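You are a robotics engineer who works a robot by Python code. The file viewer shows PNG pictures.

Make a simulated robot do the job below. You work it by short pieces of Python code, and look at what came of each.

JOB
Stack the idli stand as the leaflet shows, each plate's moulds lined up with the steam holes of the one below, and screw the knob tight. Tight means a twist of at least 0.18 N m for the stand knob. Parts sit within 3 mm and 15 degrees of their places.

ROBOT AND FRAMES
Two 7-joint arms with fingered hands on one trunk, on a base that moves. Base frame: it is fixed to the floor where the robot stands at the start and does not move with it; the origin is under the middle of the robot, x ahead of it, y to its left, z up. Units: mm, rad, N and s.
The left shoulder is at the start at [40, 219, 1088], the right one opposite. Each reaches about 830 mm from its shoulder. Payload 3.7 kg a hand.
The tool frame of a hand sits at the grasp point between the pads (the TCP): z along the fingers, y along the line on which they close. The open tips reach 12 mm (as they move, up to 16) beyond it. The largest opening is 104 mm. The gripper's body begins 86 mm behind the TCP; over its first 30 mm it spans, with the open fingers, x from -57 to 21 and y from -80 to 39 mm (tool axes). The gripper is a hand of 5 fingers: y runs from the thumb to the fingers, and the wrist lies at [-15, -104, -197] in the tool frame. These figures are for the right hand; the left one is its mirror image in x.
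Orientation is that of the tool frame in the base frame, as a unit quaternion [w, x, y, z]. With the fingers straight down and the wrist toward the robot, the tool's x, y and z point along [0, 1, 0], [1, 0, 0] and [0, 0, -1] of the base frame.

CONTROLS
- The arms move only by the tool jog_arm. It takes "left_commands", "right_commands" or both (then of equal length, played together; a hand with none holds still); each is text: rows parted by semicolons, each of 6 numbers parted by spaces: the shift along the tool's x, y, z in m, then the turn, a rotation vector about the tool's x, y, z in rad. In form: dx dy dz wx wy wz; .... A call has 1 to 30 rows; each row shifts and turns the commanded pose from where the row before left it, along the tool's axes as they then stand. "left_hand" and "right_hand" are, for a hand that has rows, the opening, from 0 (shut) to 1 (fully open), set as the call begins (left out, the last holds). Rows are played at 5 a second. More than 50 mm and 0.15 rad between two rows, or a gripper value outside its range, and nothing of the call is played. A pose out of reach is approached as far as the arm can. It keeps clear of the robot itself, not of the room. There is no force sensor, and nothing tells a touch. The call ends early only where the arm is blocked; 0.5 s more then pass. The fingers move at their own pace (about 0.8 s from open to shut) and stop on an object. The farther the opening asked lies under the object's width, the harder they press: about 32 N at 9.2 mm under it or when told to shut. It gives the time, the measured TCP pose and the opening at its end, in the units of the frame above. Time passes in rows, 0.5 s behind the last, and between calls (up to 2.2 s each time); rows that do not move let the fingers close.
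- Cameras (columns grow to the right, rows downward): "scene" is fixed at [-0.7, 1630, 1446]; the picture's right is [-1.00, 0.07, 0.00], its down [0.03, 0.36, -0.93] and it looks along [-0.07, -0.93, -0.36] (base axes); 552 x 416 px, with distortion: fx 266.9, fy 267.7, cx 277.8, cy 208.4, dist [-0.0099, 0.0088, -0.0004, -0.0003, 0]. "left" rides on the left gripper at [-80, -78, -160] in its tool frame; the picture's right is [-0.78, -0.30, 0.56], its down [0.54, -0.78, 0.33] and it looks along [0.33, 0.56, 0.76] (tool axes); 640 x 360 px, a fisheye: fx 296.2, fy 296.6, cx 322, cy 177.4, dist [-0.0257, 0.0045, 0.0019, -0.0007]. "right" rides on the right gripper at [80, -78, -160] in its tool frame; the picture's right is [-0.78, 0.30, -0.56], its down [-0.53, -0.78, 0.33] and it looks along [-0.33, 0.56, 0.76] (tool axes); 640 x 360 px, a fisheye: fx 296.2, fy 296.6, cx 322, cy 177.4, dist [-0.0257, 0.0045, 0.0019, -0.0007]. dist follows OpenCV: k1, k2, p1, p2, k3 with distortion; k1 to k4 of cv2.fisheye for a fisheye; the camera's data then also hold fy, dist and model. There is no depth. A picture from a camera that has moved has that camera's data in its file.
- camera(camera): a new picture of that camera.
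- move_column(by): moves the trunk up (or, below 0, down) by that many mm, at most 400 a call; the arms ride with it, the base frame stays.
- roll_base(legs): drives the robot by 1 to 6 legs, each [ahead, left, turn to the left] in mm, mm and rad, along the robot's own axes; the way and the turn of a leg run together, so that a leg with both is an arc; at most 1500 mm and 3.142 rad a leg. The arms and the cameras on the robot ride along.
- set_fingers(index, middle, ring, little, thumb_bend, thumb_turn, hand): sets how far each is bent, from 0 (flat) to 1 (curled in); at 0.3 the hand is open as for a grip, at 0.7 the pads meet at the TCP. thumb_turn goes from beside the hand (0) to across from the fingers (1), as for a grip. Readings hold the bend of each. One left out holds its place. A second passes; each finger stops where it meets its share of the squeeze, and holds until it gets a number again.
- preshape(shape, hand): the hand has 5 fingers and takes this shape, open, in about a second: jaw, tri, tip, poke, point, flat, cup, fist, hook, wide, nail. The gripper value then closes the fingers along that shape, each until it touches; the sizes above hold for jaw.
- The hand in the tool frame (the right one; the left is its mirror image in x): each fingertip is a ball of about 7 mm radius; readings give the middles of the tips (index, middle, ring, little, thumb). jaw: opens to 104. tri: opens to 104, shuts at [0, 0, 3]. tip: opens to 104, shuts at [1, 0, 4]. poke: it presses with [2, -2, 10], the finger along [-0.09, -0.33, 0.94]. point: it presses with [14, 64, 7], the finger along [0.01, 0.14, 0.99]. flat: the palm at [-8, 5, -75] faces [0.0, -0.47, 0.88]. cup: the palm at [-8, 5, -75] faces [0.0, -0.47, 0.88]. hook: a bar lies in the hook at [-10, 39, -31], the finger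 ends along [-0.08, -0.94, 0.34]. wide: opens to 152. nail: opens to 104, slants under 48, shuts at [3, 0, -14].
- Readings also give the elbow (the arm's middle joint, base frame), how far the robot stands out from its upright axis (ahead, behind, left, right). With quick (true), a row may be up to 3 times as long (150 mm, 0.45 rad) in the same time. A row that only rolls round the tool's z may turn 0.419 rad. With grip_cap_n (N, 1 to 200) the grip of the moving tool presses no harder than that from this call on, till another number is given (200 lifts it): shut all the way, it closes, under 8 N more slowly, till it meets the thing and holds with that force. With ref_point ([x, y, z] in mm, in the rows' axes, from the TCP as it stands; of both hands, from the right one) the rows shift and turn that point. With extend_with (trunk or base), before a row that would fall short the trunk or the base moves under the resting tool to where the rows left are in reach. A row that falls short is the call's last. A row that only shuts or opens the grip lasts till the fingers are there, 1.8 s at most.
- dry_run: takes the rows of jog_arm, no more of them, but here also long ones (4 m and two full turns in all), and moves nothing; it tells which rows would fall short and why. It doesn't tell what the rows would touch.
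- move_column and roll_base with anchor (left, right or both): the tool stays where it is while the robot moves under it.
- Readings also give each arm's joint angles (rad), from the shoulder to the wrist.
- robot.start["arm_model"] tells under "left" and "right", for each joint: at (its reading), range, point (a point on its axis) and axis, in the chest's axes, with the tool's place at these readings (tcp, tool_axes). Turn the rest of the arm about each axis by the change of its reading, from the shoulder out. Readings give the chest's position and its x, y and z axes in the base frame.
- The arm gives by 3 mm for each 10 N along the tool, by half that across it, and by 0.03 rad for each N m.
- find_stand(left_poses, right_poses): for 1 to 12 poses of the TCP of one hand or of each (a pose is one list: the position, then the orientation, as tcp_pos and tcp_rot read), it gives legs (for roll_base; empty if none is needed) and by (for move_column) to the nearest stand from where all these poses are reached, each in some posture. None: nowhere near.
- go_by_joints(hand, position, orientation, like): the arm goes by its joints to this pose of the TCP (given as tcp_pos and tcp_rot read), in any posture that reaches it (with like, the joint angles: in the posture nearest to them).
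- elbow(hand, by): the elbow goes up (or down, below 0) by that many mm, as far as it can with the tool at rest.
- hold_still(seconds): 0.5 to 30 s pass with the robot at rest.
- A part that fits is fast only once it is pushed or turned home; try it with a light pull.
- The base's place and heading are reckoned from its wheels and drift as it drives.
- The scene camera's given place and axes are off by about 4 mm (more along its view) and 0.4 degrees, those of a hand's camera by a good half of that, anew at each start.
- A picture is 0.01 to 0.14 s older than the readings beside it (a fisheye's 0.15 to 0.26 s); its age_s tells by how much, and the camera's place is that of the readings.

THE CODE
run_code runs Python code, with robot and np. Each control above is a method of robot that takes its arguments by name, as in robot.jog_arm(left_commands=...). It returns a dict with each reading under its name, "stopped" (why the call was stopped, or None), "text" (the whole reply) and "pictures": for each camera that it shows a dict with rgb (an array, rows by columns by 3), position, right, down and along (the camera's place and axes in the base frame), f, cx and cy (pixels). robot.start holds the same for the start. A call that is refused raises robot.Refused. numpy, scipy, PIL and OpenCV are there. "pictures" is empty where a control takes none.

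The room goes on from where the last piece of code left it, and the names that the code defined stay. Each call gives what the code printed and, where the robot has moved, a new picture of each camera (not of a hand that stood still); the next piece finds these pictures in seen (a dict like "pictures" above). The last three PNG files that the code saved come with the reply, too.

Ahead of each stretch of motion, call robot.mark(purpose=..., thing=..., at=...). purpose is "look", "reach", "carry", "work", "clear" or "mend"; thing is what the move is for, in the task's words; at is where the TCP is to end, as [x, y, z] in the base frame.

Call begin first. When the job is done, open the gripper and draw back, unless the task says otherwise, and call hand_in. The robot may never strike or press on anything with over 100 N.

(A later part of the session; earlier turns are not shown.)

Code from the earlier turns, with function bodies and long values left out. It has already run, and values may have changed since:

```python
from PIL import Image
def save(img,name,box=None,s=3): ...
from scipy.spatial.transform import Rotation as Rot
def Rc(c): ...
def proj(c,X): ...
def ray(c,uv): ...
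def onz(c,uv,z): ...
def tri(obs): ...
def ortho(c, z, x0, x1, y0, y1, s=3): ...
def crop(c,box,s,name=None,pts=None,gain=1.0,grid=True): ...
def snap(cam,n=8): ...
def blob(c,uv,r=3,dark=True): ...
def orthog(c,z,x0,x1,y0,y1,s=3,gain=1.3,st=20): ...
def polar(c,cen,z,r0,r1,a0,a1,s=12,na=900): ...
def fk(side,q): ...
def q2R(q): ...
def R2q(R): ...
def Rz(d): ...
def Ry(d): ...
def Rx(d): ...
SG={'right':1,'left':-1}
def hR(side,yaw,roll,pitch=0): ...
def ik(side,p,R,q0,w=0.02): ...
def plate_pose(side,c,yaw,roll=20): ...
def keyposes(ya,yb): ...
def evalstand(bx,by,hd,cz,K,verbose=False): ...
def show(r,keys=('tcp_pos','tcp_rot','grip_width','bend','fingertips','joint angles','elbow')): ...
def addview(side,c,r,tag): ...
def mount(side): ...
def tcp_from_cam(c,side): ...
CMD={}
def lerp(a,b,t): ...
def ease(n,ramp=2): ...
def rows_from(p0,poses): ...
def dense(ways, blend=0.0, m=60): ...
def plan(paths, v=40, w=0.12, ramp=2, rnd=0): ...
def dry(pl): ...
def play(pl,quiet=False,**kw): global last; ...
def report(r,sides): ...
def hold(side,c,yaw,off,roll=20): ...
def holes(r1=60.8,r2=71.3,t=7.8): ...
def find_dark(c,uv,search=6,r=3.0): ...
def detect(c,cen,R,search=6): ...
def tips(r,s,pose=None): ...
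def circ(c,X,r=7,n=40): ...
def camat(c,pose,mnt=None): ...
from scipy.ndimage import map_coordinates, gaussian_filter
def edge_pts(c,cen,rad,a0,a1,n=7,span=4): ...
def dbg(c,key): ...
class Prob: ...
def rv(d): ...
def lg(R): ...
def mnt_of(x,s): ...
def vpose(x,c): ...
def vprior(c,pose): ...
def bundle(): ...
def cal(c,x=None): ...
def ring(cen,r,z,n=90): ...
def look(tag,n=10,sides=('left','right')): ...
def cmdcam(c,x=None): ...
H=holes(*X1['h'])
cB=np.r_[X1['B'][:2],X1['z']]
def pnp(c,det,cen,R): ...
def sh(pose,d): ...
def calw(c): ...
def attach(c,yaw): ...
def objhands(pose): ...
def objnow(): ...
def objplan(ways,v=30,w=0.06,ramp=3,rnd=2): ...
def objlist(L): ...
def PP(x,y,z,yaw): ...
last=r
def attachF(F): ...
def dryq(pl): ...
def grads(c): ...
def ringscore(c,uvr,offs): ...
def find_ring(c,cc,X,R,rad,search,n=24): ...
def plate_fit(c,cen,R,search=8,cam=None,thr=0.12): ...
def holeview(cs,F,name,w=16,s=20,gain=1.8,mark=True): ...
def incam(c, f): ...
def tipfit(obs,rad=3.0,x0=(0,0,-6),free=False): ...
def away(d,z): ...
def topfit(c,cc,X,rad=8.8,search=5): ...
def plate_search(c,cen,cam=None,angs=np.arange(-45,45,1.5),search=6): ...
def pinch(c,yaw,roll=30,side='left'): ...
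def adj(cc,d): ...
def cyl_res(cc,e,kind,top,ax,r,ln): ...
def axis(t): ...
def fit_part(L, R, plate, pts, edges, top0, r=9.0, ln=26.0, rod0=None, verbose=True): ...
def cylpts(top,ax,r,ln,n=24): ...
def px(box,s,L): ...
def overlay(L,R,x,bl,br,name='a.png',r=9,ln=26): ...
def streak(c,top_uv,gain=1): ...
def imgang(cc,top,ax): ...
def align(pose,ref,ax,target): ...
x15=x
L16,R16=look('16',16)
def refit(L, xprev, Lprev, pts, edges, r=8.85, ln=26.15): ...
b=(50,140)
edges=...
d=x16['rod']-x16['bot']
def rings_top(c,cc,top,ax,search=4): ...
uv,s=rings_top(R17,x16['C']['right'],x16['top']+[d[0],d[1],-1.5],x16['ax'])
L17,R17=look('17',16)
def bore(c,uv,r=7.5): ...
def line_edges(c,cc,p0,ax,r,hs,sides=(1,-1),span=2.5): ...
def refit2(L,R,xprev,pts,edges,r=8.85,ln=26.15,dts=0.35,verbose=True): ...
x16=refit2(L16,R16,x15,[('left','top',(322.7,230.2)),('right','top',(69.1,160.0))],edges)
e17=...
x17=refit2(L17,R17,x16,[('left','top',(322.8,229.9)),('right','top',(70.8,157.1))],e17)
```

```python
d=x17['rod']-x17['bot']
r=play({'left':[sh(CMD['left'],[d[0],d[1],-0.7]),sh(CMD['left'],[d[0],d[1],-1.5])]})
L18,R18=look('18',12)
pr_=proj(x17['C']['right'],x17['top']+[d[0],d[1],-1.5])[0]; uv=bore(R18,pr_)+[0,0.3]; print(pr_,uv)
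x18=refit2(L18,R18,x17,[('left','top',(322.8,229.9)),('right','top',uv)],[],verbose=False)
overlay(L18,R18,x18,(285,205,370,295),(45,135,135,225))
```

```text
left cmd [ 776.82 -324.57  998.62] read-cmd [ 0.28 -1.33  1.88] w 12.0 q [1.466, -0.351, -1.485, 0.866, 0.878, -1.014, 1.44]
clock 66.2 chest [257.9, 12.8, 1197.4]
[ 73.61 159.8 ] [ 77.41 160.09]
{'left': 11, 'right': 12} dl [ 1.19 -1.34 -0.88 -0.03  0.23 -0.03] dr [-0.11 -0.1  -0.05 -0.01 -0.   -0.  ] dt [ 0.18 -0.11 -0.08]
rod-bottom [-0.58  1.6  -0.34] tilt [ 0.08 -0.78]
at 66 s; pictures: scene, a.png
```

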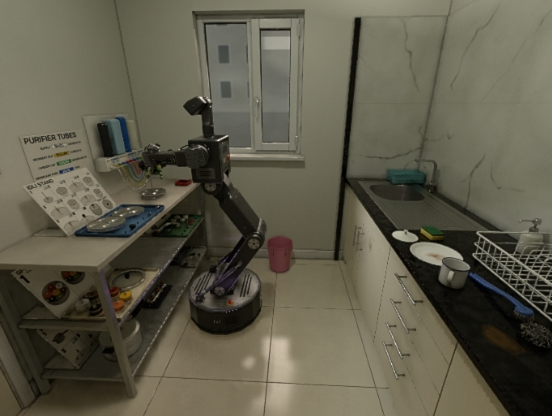

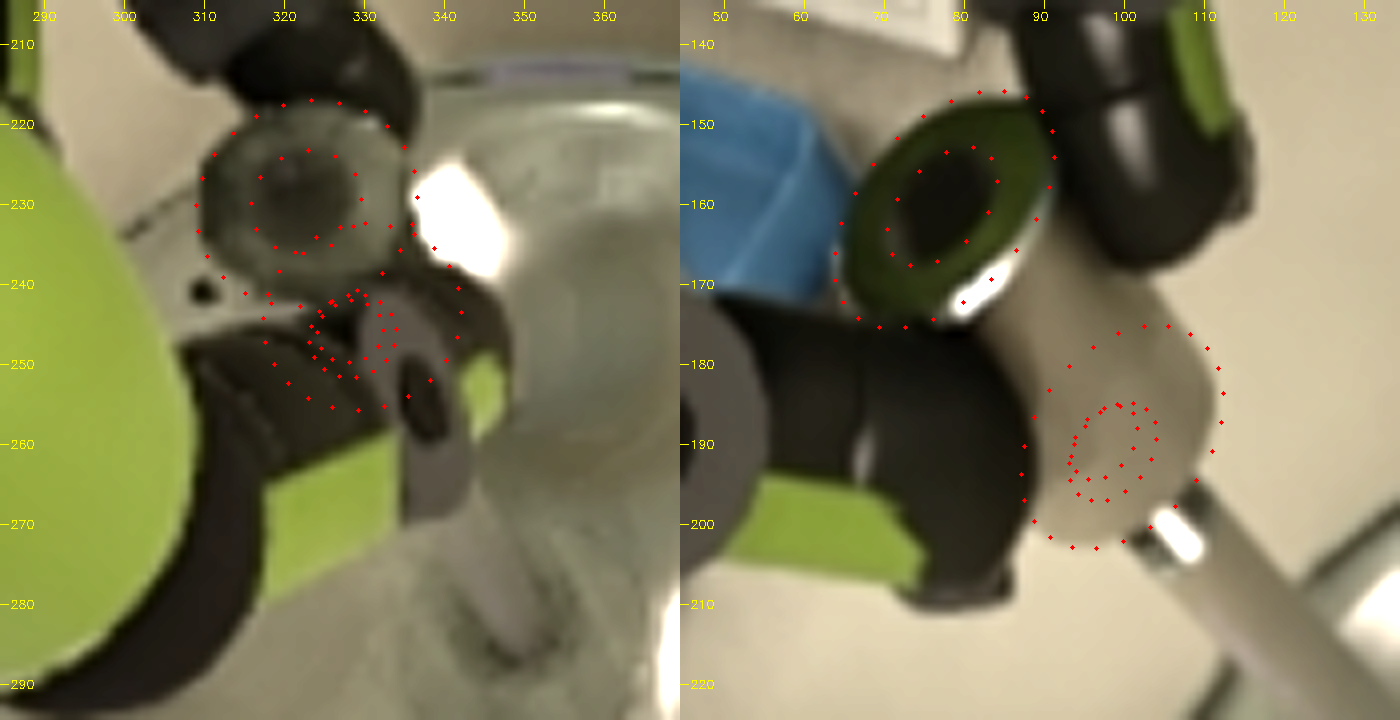

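```python
d=x18['rod']-x18['bot']; T=sh(CMD['left'],[d[0],d[1],0.3])
r=play({'left':[T,T,T,T]})
L19,R19=look('19',12)
pr_=proj(x18['C']['right'],x18['top']+[d[0],d[1],0.3])[0]; uv=bore(R19,pr_)+[0,0.3]; print(pr_,uv)
x19=refit2(L19,R19,x18,[('left','top',(322.8,229.9)),('right','top',uv)],[],verbose=False)
overlay(L19,R19,x19,(285,205,370,295),(45,135,135,225))
```

```text
left cmd [ 776.24 -322.97  998.92] read-cmd [-0.94 -1.23  2.48] w 12.0 q [1.466, -0.339, -1.487, 0.887, 0.873, -1.019, 1.449]
clock 67.0 chest [258.0, 12.7, 1197.4]
[ 74.47 160.57] [ 73.96 161.38]
{'left': 10, 'right': 12} dl [ 0.38  0.73 -0.68 -0.01  0.07  0.07] dr [ 0.12 -0.01 -0.03  0.02 -0.    0.01] dt [-0.12  0.06  0.09]
rod-bottom [-0.01 -0.84  0.05] tilt [ 0.15 -0.76]
at 67 s; pictures: scene, a.png
```

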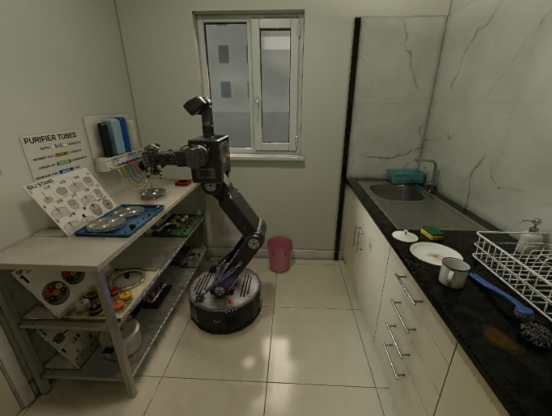

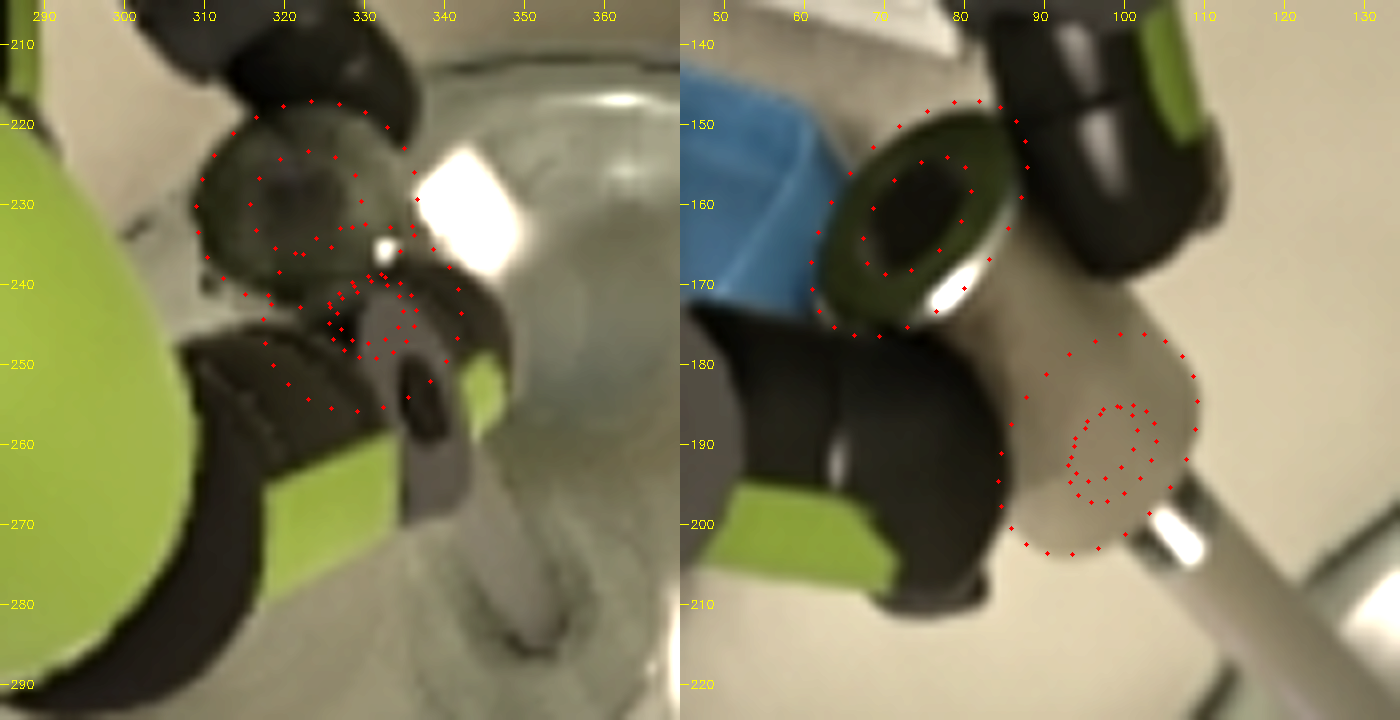

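```python
T=sh(CMD['left'],[0,-0.7,0])
r=play({'left':[sh(T,[0,0,-z]) for z in (0.3,2,4.5,7.5,11,14,14)]})
L20,R20=look('20',12)
pr_=proj(x19['C']['right'],x19['top']+[0,-.7,-14])[0]; uv=bore(R20,pr_)+[0,0.3]; print(pr_,uv)
x20=refit2(L20,R20,x19,[('left','top',(322.8,229.9)),('right','top',uv)],[],verbose=False)
overlay(L20,R20,x20,(285,205,370,295),(55,145,145,235))
```

```text
left cmd [ 776.24 -323.67  984.92] read-cmd [-1.34  1.07  2.58] w 0.2 q [1.438, -0.342, -1.499, 0.88, 0.852, -1.002, 1.457]
clock 68.9 chest [258.0, 12.8, 1197.4]
[ 87.6 177.6] [ 90.99 188.04]
{'left': 9, 'right': 12} dl [-3.66 -7.29 -1.3  -0.02 -0.44  0.26] dr [-1.8  -3.59  2.02 -0.86 -0.19  0.11] dt [-0.23 -0.12 -0.62]
rod-bottom [ 2.36  6.94 15.32] tilt [-0.28 -0.75]
at 69 s; pictures: scene, left, a.png
```

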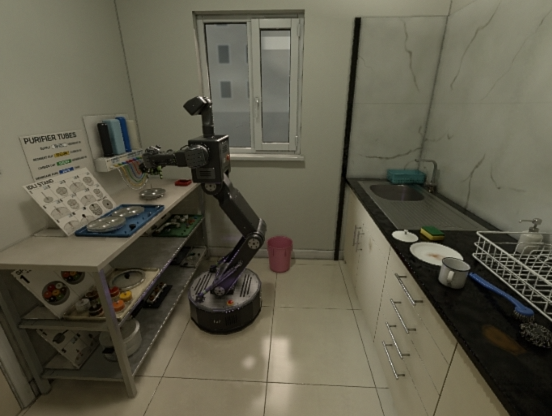

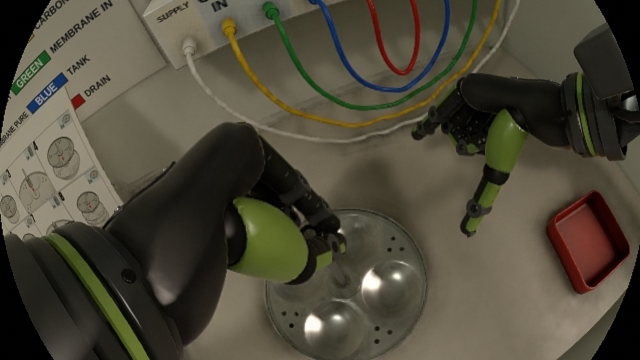

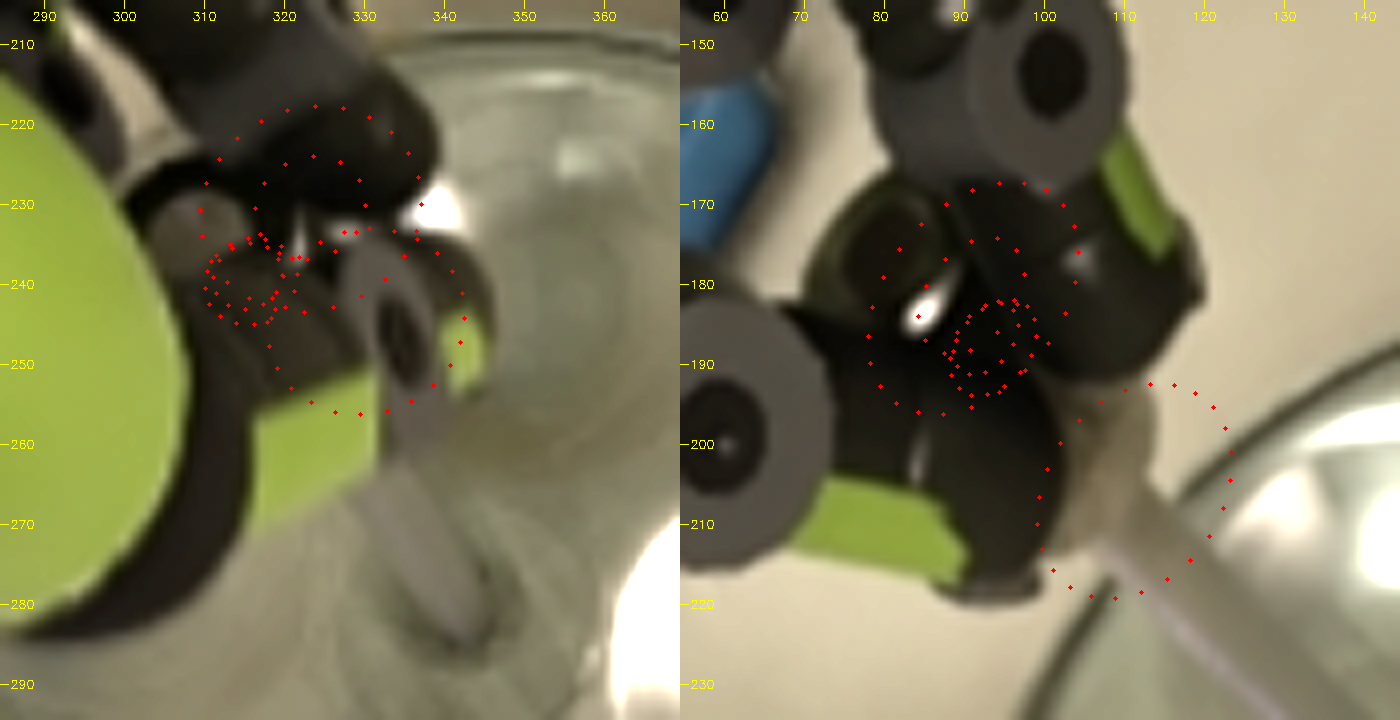

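```python
L21,R21=look('21',10)
for c,k in ((L21,'dl'),(R21,'dr')):
    cc=adj(cmdcam(c),x19[k]); f=plate_fit(c,x19['pl'][:3],Rz(5.8),10,cam=cc); print(c['side'],f[0]-x19['pl'][:3],lg(f[1]),f[2],list(f[3]))
cr=x19['C']['right']
axis_pts=np.array([x19['rod']-[0,0,d] for d in range(-10,130,10)])
crop(R21,(40,120,280,360),4,'a.png',gain=1.8,pts=proj(cr,axis_pts))
crop(L21,(270,190,390,300),9,'b.png',gain=2.5,pts=proj(adj(cmdcam(L21),x19['dl']),axis_pts))
crop(R21,(55,145,145,235),11,'c.png',gain=2.8,pts=proj(cr,axis_pts)); print(last['text'])
```

```text
left [1.24 7.06 0.37] [ 0.03 -7.51  5.5 ] 0.2367140686978601 [1, 3, 4, 5, 6, 7, 8, 9, 10, 11]
right [0.98 7.19 0.11] [-0.09 -0.28  5.5 ] 0.07442448372781112 [0, 1, 2, 3, 4, 5, 6, 7, 8, 9, 10, 11]
clock: 68.9
left_tcp_pos: [774.9, -322.6, 987.5]
left_tcp_rot: [0.141, 0.752, 0.626, -0.149]
left_grip_width: 0.2
left_shape: tip
left_bend: [0.68, 0.93, 0.95, 0.96, 0.68, 1.0]
left_fingertips: [[-0.8, 5.5, 3.7], [9.8, -3.6, -47.2], [25.0, -6.8, -54.7], [35.4, -7.9, -61.8], [0.0, -10.2, 2.7]]
left_joint angles: [1.438, -0.342, -1.499, 0.88, 0.852, -1.002, 1.457]
left_elbow: [594.2, 73.3, 1161.9]
right_tcp_pos: [794.7, -446.7, 925.1]
right_tcp_rot: [-0.158, 0.761, 0.596, 0.204]
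right_grip_width: 99.9
right_shape: tip
right_bend: [0.33, 0.93, 0.95, 0.96, 0.33, 0.97]
right_fingertips: [[1.3, 53.9, 4.4], [-8.7, -4.2, -47.0], [-25.5, -6.9, -54.5], [-36.1, -8.2, -61.1], [0.2, -58.4, 1.3]]
right_joint angles: [0.806, 1.028, -0.707, 1.241, -1.588, 0.885, -2.936]
right_elbow: [372.4, -482.7, 1088.1]
left joints allow a turn about the tool's z of: [0.698, 0.0]
trunk travel left (down, up): [-434.0, 37.0]
robot x, y, heading: [253.7, 15.7, -0.123]
stands out: [655.0, 318.0, 284.0, 559.0]
chest position: [258.0, 12.8, 1197.4]
chest axes: [[0.993, -0.1181, -0.0028], [0.1181, 0.993, 0.0031], [0.0024, -0.0034, 1.0]]
at 69 s; pictures: a.png, b.png, c.png
```

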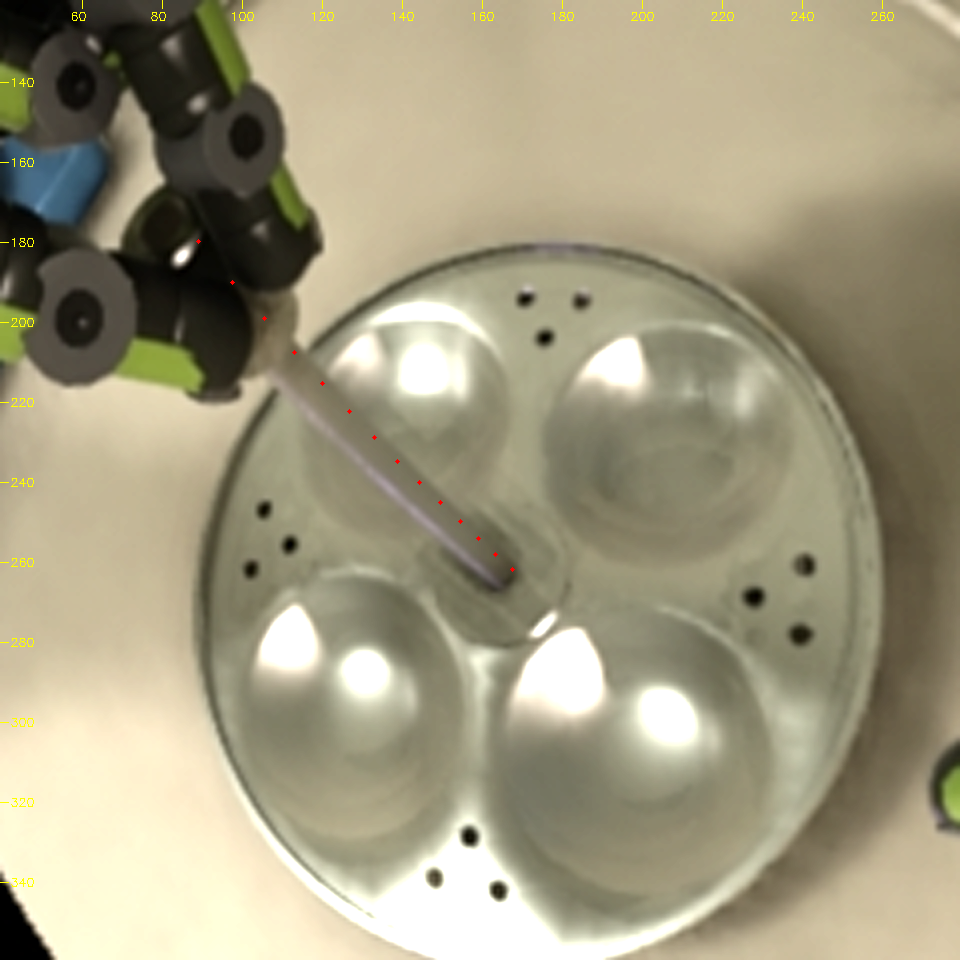

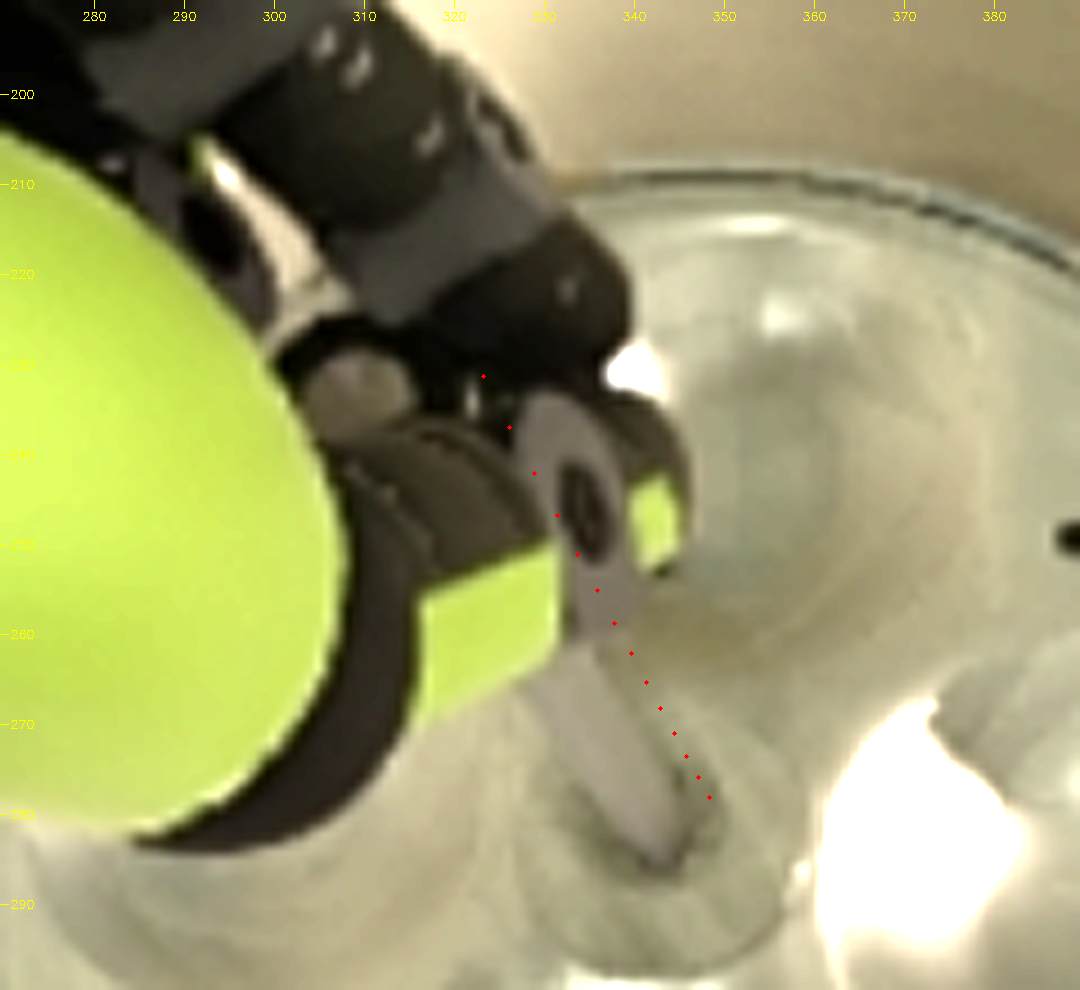

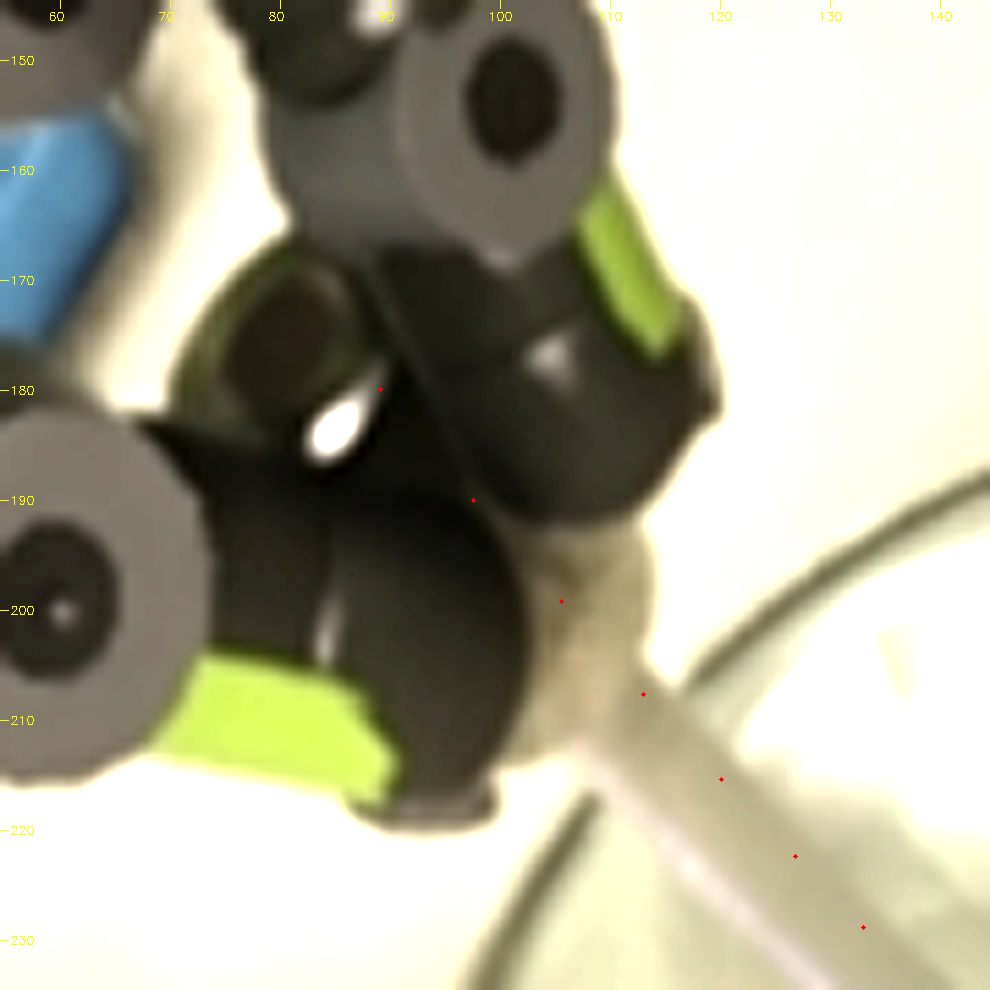

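```python
cl=adj(cmdcam(L21),x19['dl']); Xs,e=tri([(cl,(309.5,233.3)),(cr,(80.5,176))]); print(Xs,e,x19['rod']+[1,7.1,0])
tp=tips(last,'left')[[0,4]]; print(tp)
def turn_about(pose,ref,Rr,d=(0,0,0)): return ref+Rr@(pose[0]-ref)+np.array(d,float),Rr@pose[1]
def rollR(side,deg,pose=None):
    R=(pose or CMD[side])[1]; a=R[:,1].copy(); a[2]=0; a/=np.linalg.norm(a); return rv(a*deg*SG[side])
drop=Xs[2]-(x19['pl'][2]+1+26.15)-1.0; print('drop',drop)
ref=np.r_[Xs[:2],tp[:,2].mean()]
P0=CMD['left']
W=[turn_about(P0,ref,rollR('left',a),[0,0,-z]) for a,z in ((5,20),(13,52),(14,drop))]
pl=plan({'left':W},v=14,w=0.07,ramp=2,rnd=0); print(len(pl['left']),dryq(pl))
for p in pl['left'][::2]:
    tipz=p[1].T@(x19['rod']+[1,7.1,0]-p[0]); print(p[0],'rod tip in tool',tipz)
```

```text
[ 778.34 -310.6   988.18] [[0.7, 1.3], [0.3, -1.7]] [ 776.95 -311.85  977.89]
[[ 781.35 -326.82  982.  ]
 [ 766.07 -322.99  982.18]]
drop 111.78011572684454
10 every row is in reach
[ 776.25 -323.6   980.39] rod tip in tool [11.63 -1.4  -2.7 ]
[ 776.32 -323.19  957.76] rod tip in tool [ -0.71  -0.78 -23.09]
[ 776.41 -322.7   930.59] rod tip in tool [-19.77  -0.07 -44.32]
[ 776.41 -322.65  903.43] rod tip in tool [-36.63   0.62 -65.73]
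[ 776.42 -322.61  880.79] rod tip in tool [-50.94   1.2  -83.36]
at 69 s; pictures: scene
```

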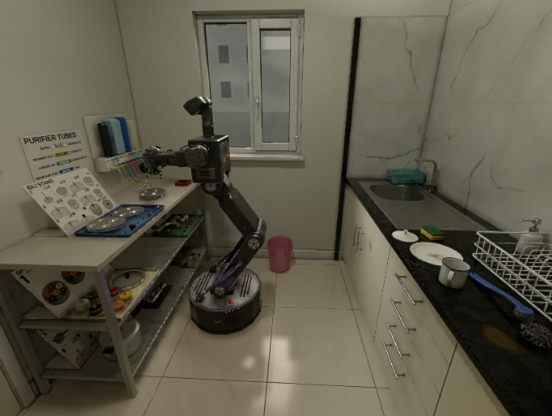

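```python
W=[turn_about(P0,ref,rollR('left',a),[0,0,-z]) for a,z in ((8,9),(15,24),(15,drop-1))]
pl=plan({'left':W},v=14,w=0.06,ramp=2,rnd=0); t=dryq(pl); print(len(pl['left']),t)
assert t.startswith('every')
r=play(pl); show(r,('grip_width','fingertips'))
L22,R22=look('22',10)
cc=adj(cmdcam(R22),x19['dr']); f=plate_fit(R22,x19['pl'][:3]+[1,7,0],Rz(5.8),10,cam=cc); print(f[0],lg(f[1]),f[2],list(f[3]))
crop(R22,(90,180,230,320),7,'a.png',gain=1.8,pts=proj(cc,cylpts(f[0]+[0,0,27.2],np.array([0,0,1.]),9,26.15)))
crop(L22,(270,170,390,300),8,'b.png',gain=2.2);
```

```text
13 every row is in reach
left cmd [ 776.44 -322.5   877.47] read-cmd [-1.84 -0.2   3.43] w 0.2 q [1.169, -0.243, -1.564, 0.885, 0.6, -0.621, 1.682]
clock 72.2 chest [258.2, 13.3, 1196.5]
stopped None clock 72.2
  left grip_width 0.2
  left fingertips [[-4.5, 0.0, 2.9], [8.6, -2.3, -57.7], [24.4, -4.5, -64.8], [37.2, -6.2, -70.3], [1.2, -8.0, 3.8]]
  right grip_width 99.9
  right fingertips [[1.3, 53.9, 4.4], [-8.7, -4.2, -47.0], [-25.5, -6.9, -54.5], [-36.1, -8.2, -61.1], [0.2, -58.4, 1.3]]
  base [253.7, 15.7, -0.123] chest [258.2, 13.3, 1196.5]
[ 774.99 -305.63  848.28] [-0.03 -0.36  5.97] 0.043026961484621574 [0, 1, 2, 6, 7, 8, 9, 10, 11]
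at 73 s; pictures: scene, left, a.png, b.png
```

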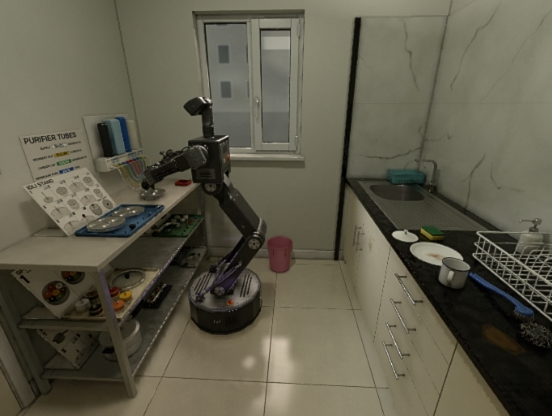

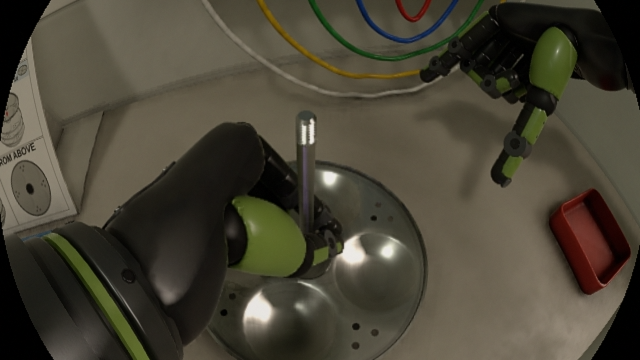

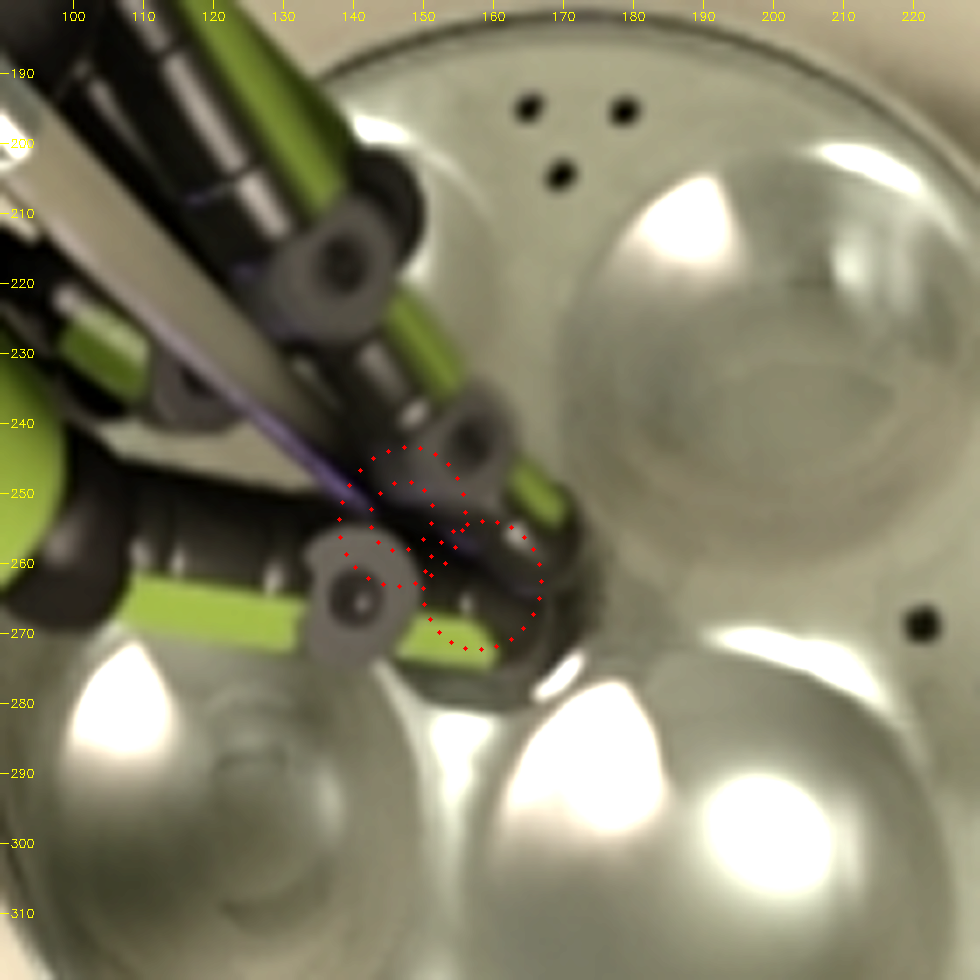

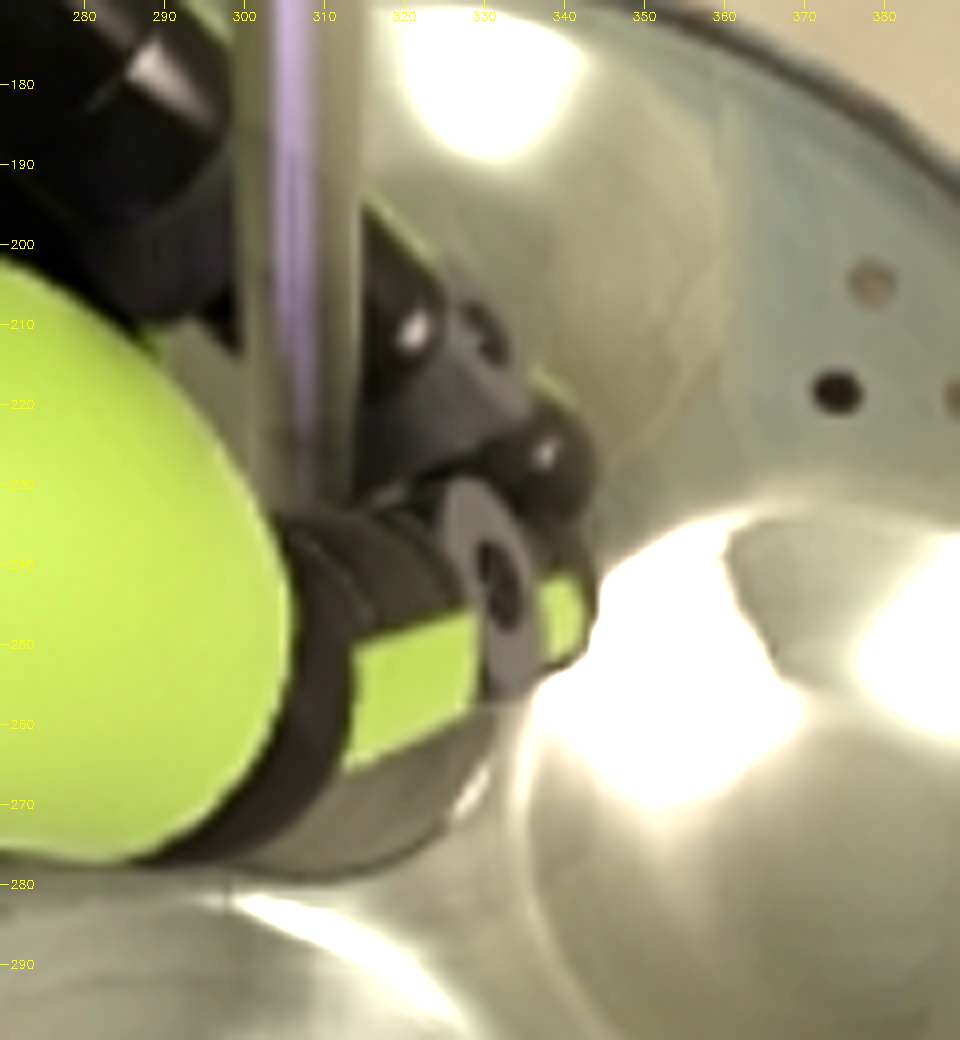

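```python
P0=CMD['left']
robot.mark(purpose='clear',thing='spacer',at=[778,-240,920])
W=[sh(P0,[0,1,1]),sh(P0,[0,2,3]),sh(P0,[1,14,9]),(P0[0]+[2,42,24],hR('left',-10,35)),(P0[0]+[3,78,42],hR('left',-9,30))]
r=play({'left':W},left_hand=1.0,grip_cap_n=200); show(r,('grip_width','fingertips'))
L23,R23=look('23',10)
cc=adj(cmdcam(R23),x19['dr']); f=plate_fit(R23,np.array([775,-305.6,848.3]),Rz(5.9),6,cam=cc); print(f[0],lg(f[1]),f[2],list(f[3]))
crop(R23,(120,225,190,295),12,'a.png',gain=1.8,pts=proj(cc,cylpts(f[0]+[0,0,27.2],np.array([0,0,1.]),9,26.15)))
f2=plate_fit(L23,f[0],f[1],8); print(f2[0],lg(f2[1]),f2[2],list(f2[3])); u,v=proj(cmdcam(L23),f2[0]+[0,0,14])[0]
crop(L23,(int(u)-35,int(v)-35,int(u)+35,int(v)+35),12,'b.png',gain=1.8,pts=proj(cmdcam(L23),cylpts(f2[0]+[0,0,27.2],np.array([0,0,1.]),9,26.15)));
```

```text
left cmd [ 779.44 -244.5   919.47] read-cmd [-0.04  1.3   2.13] w 92.3 q [1.302, -0.014, -1.566, 1.262, 0.705, -0.897, 1.665]
clock 74.2 chest [259.3, 14.0, 1197.7]
stopped None clock 74.2
  left grip_width 92.3
  left fingertips [[-0.9, 57.6, 1.7], [9.0, -4.1, -47.2], [24.9, -6.7, -56.5], [35.3, -7.7, -62.0], [-0.3, -59.7, 2.1]]
  right grip_width 99.9
  right fingertips [[1.3, 53.9, 4.4], [-8.7, -4.2, -47.0], [-25.5, -6.9, -54.5], [-36.1, -8.2, -61.1], [0.2, -58.4, 1.3]]
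  base [253.7, 15.7, -0.123] chest [259.3, 14.0, 1197.7]
[ 775.15 -305.25  848.42] [-0.06 -0.3   6.  ] 0.06469775487161297 [0, 1, 2, 3, 4, 5, 6, 7, 8, 9, 10, 11]
[ 774.56 -306.99  846.72] [0.3  0.15 5.83] 0.13278186031135453 [0, 1, 2, 3, 5, 6, 7, 8, 9, 10, 11]
at 75 s; pictures: scene, left, a.png, b.png
```

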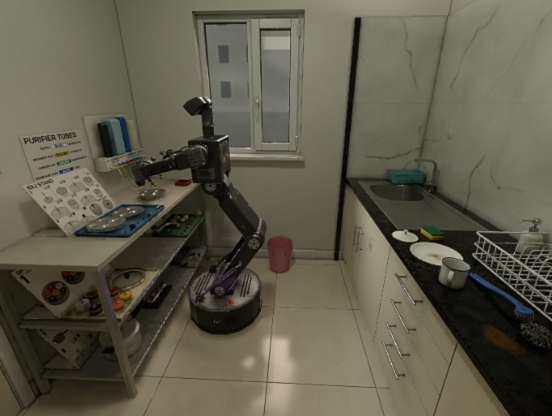

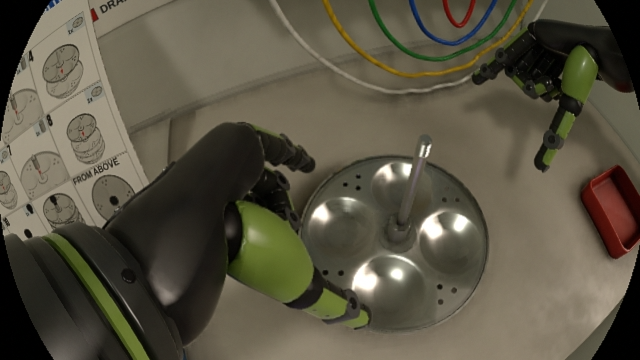

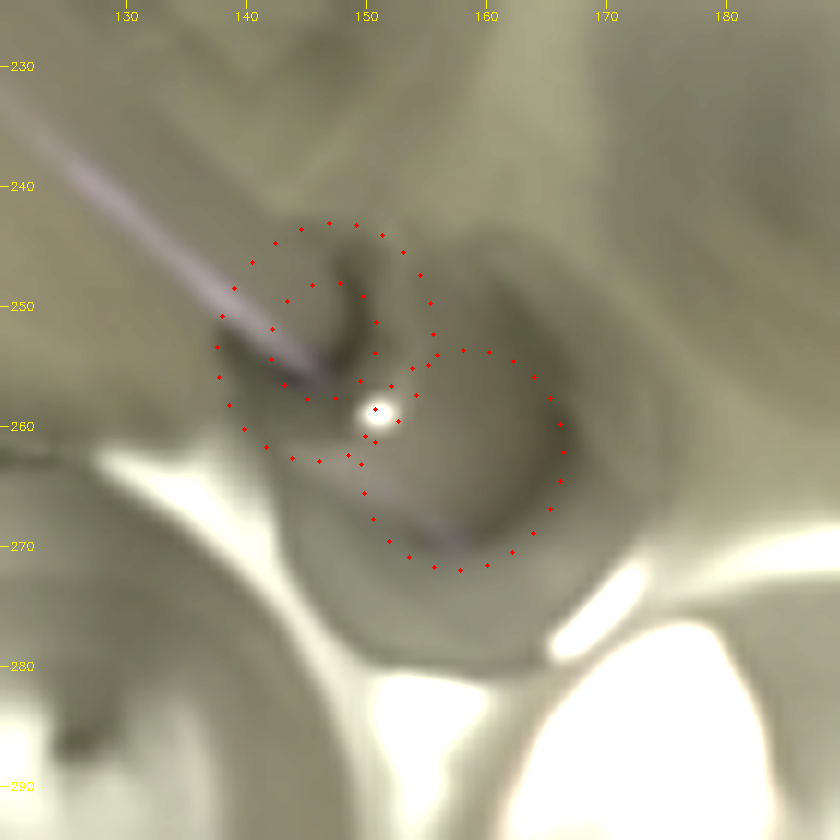

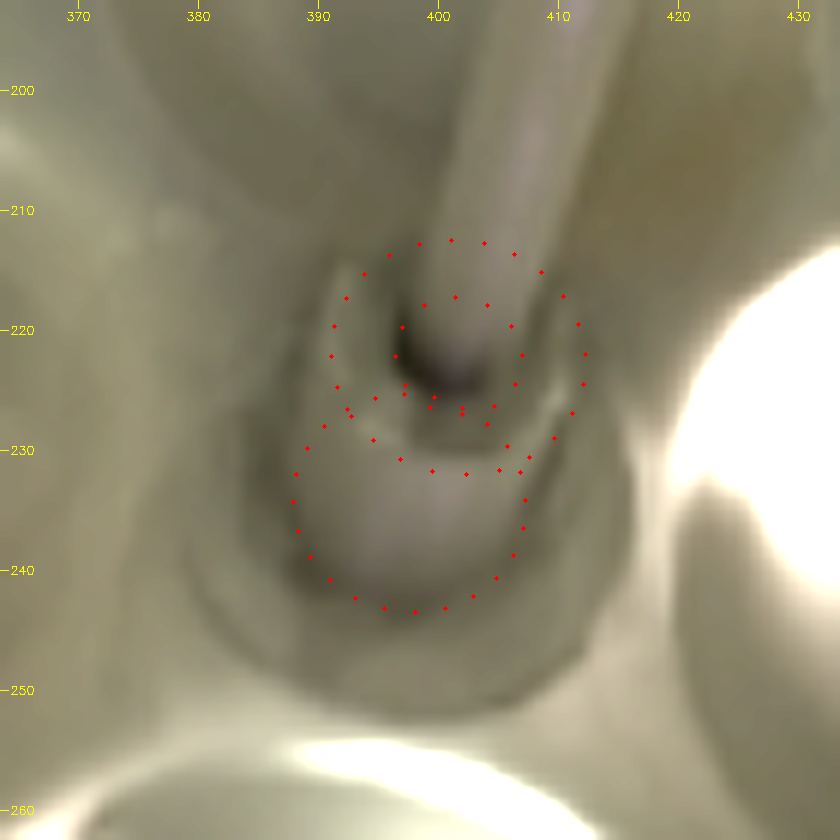

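```python
def longrows(p0,poses):
    out=[]; p,R=p0
    for pp,RR in poses:
        out.append(' '.join('%.6f'%x for x in np.r_[R.T@(pp-p)/1000,Rot.from_matrix(R.T@RR).as_rotvec()])); p,R=pp,RR
    return '; '.join(out)
def drylong(W):
    r=robot.dry_run(**{s+'_commands':longrows(CMD[s],p) for s,p in W.items()}); return r['text'].split('\nleft fingertips')[0].split('\nright fingertips')[0]
ROD=np.array([775.0,-305.8,979.5])
def seq(cen,psi,hy,zend,off=77):
    W={'left':[hold('left',[780,-200,1000],-9,84)],'right':[hold('right',[785,-350,1015],-10,84)]}
    for s in SG:
        W[s]+=[hold(s,[800,-120,1005],-8,84),hold(s,cen+[0,-30,70],psi,84),hold(s,cen,psi,off),hold(s,cen+[0,0,40],psi,off),hold(s,[800,0,990],(psi*2+hy)/3,off),hold(s,[775,-306,1004],hy,off),hold(s,[775,-306,940],hy,off),hold(s,[775,-306,zend],hy,off)]
    return W
for psi in (6,2,-2):
    print('B top',psi,drylong(seq(cB,psi,psi-33,877)))
print('A low',drylong(seq(np.array([800,36,836.]),-12,-10,877)))
```

```text
B top 6 every row is in reach
B top 2 every row is in reach
B top -2 every row is in reach
A low every row is in reach
at 77 s; pictures: scene
```

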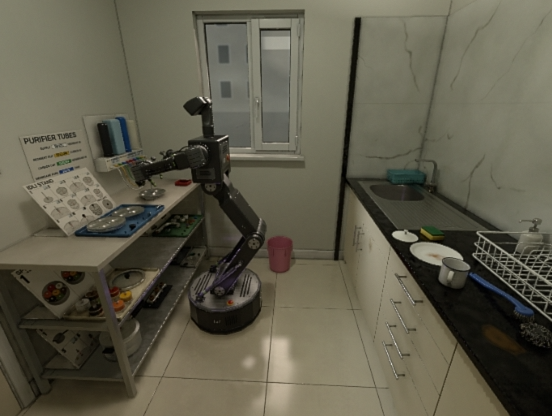

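```python
psi=3
robot.mark(purpose='reach',thing='idli plate',at=hold('right',cB,psi,79)[0].round().tolist())
W={'left':[hold('left',[785,-260,960],-9,84,24),hold('left',[795,-120,990],-6,84),hold('left',cB+[0,-40,65],psi-1,85),hold('left',cB+[0,0,25],psi,85)],
   'right':[hold('right',[790,-325,1008],-12,84,25),hold('right',[795,-150,1010],-6,84),hold('right',cB+[0,-40,65],psi-1,85),hold('right',cB+[0,0,25],psi,85)]}
pl=plan(W,v=46,ramp=2,rnd=1); t=dryq(pl); print(len(pl['left']),t); print(np.array([p[0] for p in pl['right']])[:9])
assert t.startswith('every')
r=play(pl,left_hand=0.95,right_hand=0.95); show(r,('grip_width','bend','fingertips'))
L24,R24=look('24',10)
F=[plate_fit(c,cB,Rz(-7.46),8) for c in (L24,R24)]
for f in F: print(f[0],lg(f[1]),f[2],list(f[3]))
```

```text
17 every row is in reach
[[ 790.69 -437.69  941.91]
 [ 783.78 -426.    968.97]
 [ 777.45 -403.65  997.11]
 [ 776.91 -366.62 1009.54]
 [ 780.18 -322.   1011.02]
 [ 783.81 -276.77 1011.36]
 [ 788.1  -232.04 1008.35]
 [ 793.59 -188.23  999.25]
 [ 799.66 -144.86  987.21]]
left cmd [827.07 315.95 877.94] read-cmd [-0.87 -0.85  1.76] w 96.6 q [1.314, 1.257, -1.689, 1.641, 1.255, -0.503, 0.84]
right cmd [836.04 144.68 877.94] read-cmd [-2.24 -0.98  0.46] w 93.5 q [1.196, -0.108, -1.461, 1.051, -2.428, 0.916, -1.88]
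clock 81.6 chest [258.5, 19.5, 1196.7]
stopped None clock 81.6
  left grip_width 96.6
  left bend [0.32, 0.93, 0.95, 0.96, 0.33, 0.98]
  left fingertips [[0.2, 56.5, 3.5], [9.0, -4.1, -47.2], [24.9, -6.7, -56.5], [35.3, -7.7, -62.0], [-0.4, -56.7, 2.7]]
  right grip_width 93.5
  right bend [0.34, 0.93, 0.95, 0.96, 0.35, 0.98]
  right fingertips [[1.1, 51.8, 4.1], [-8.7, -4.2, -47.0], [-25.5, -6.9, -54.5], [-36.1, -8.2, -61.1], [0.2, -57.5, 2.5]]
  base [253.7, 15.7, -0.123] chest [258.5, 19.5, 1196.7]
[831.6  231.27 848.92] [ 0.46  0.   -7.44] 0.08331938575593324 [0, 1, 2, 3, 4, 5, 6, 7, 8, 9, 10, 11]
[831.4 228.8 851. ] [ 0.26  0.38 -7.68] 0.06705972762080846 [0, 1, 2, 3, 4, 5, 6, 7, 8, 9, 10, 11]
at 82 s; pictures: scene, right, left
```

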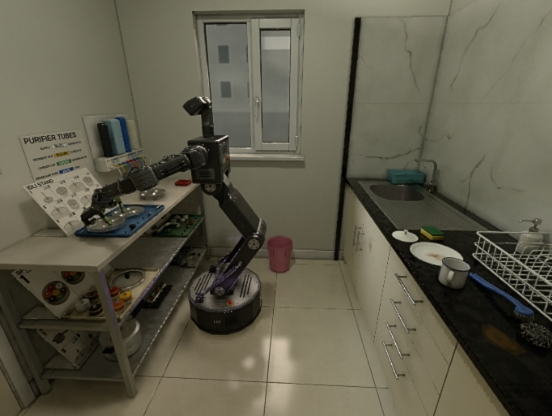

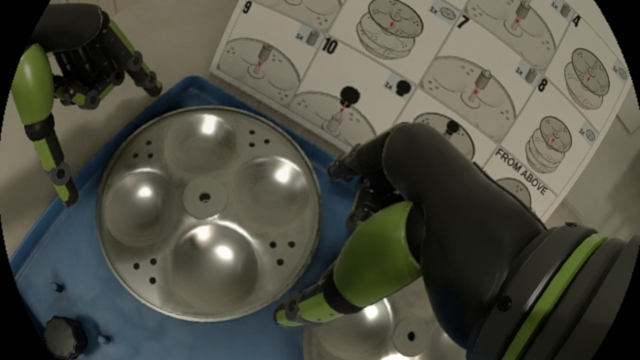

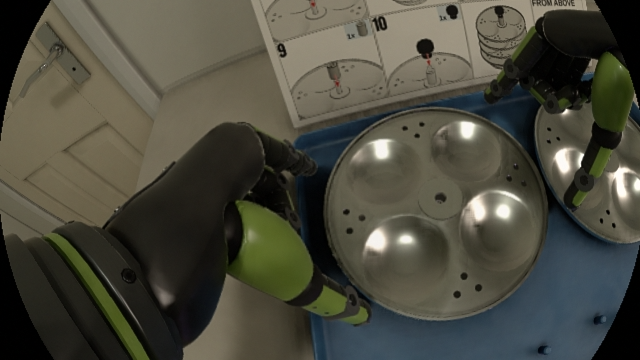

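```python
def rimpose(s,cen,psi,extra,dz=0.8,roll=20,tp=None):
    tp=np.array(last[s+'_fingertips'])[[0,4]] if tp is None else tp
    tp=tp.copy(); tp[:,0]*=0.4; mid=tp.mean(0); hd=abs(tp[0,1]-tp[1,1])/2; off=np.sqrt(97.1**2-hd**2)+extra
    R=hR(s,psi,roll); return np.array(cen)+[0,0,dz]+Rz(psi)@np.array([0,-SG[s]*off,0])-R@mid,R
def tipcheck(cs,F,name='a.png'):
    ims=[]
    for c,f in zip(cs,F):
        cc=cmdcam(c); row=[]; s=c['side']; o=[x for x in cs if x is not c][0]; fo=[g for x,g in zip(cs,F) if x is not c][0]
        for cx,d in ((c,0),(o,f[0]-fo[0])):
            for k in (0,4):
                X=cx['cmd'][0]+cx['cmd'][1]@cx['tips'][k]+d; u,v=proj(cc,X)[0]
                if cx is c: q=X-f[0]; print(s,k,'r %.1f z %.1f'%(np.hypot(q[0],q[1]),q[2]))
                row.append(crop(c,(int(u)-25,int(v)-25,int(u)+25,int(v)+25),7,pts=np.vstack([circ(cc,X,n=24),proj(cc,ring(f[0],90.3,f[0][2]+3.5,200))]),gain=2.2))
        ims.append(np.hstack(row))
    Image.fromarray(np.vstack(ims)).save(name)
CEN={'left':F[0][0],'right':F[1][0]}
pl=plan({s:[rimpose(s,CEN[s],psi,4.0)] for s in SG},v=12,ramp=1)
r=play(pl)
L25,R25=look('25',8)
F=[plate_fit(c,f[0],f[1],6) for c,f in zip((L25,R25),F)]
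for f in F: print(f[0],lg(f[1]),f[2],list(f[3]))
tipcheck((L25,R25),F)
```

```text
right cmd [838.73 143.43 854.82] read-cmd [-0.63 -0.03  0.18] w 93.5 q [1.196, -0.122, -1.539, 0.991, -2.403, 0.836, -1.854]
left cmd [827.3  315.15 852.62] read-cmd [1.8  0.75 0.48] w 96.6 q [1.26, 1.22, -1.7, 1.588, 1.223, -0.442, 0.857]
clock 82.9 chest [258.5, 19.6, 1197.1]
[829.77 231.38 848.96] [ 0.39 -0.07 -7.46] 0.0627243201135012 [0, 1, 2, 3, 4, 5, 6, 7, 8, 9, 10, 11]
[831.75 229.95 851.03] [ 0.02  0.28 -7.69] 0.09650587191500745 [0, 1, 2, 3, 4, 5, 6, 7, 8, 9, 10, 11]
left 0 r 101.3 z 0.3
left 4 r 99.0 z 1.3
right 0 r 100.3 z 0.3
right 4 r 101.9 z 1.5
at 83 s; pictures: scene, right, left, a.png
```

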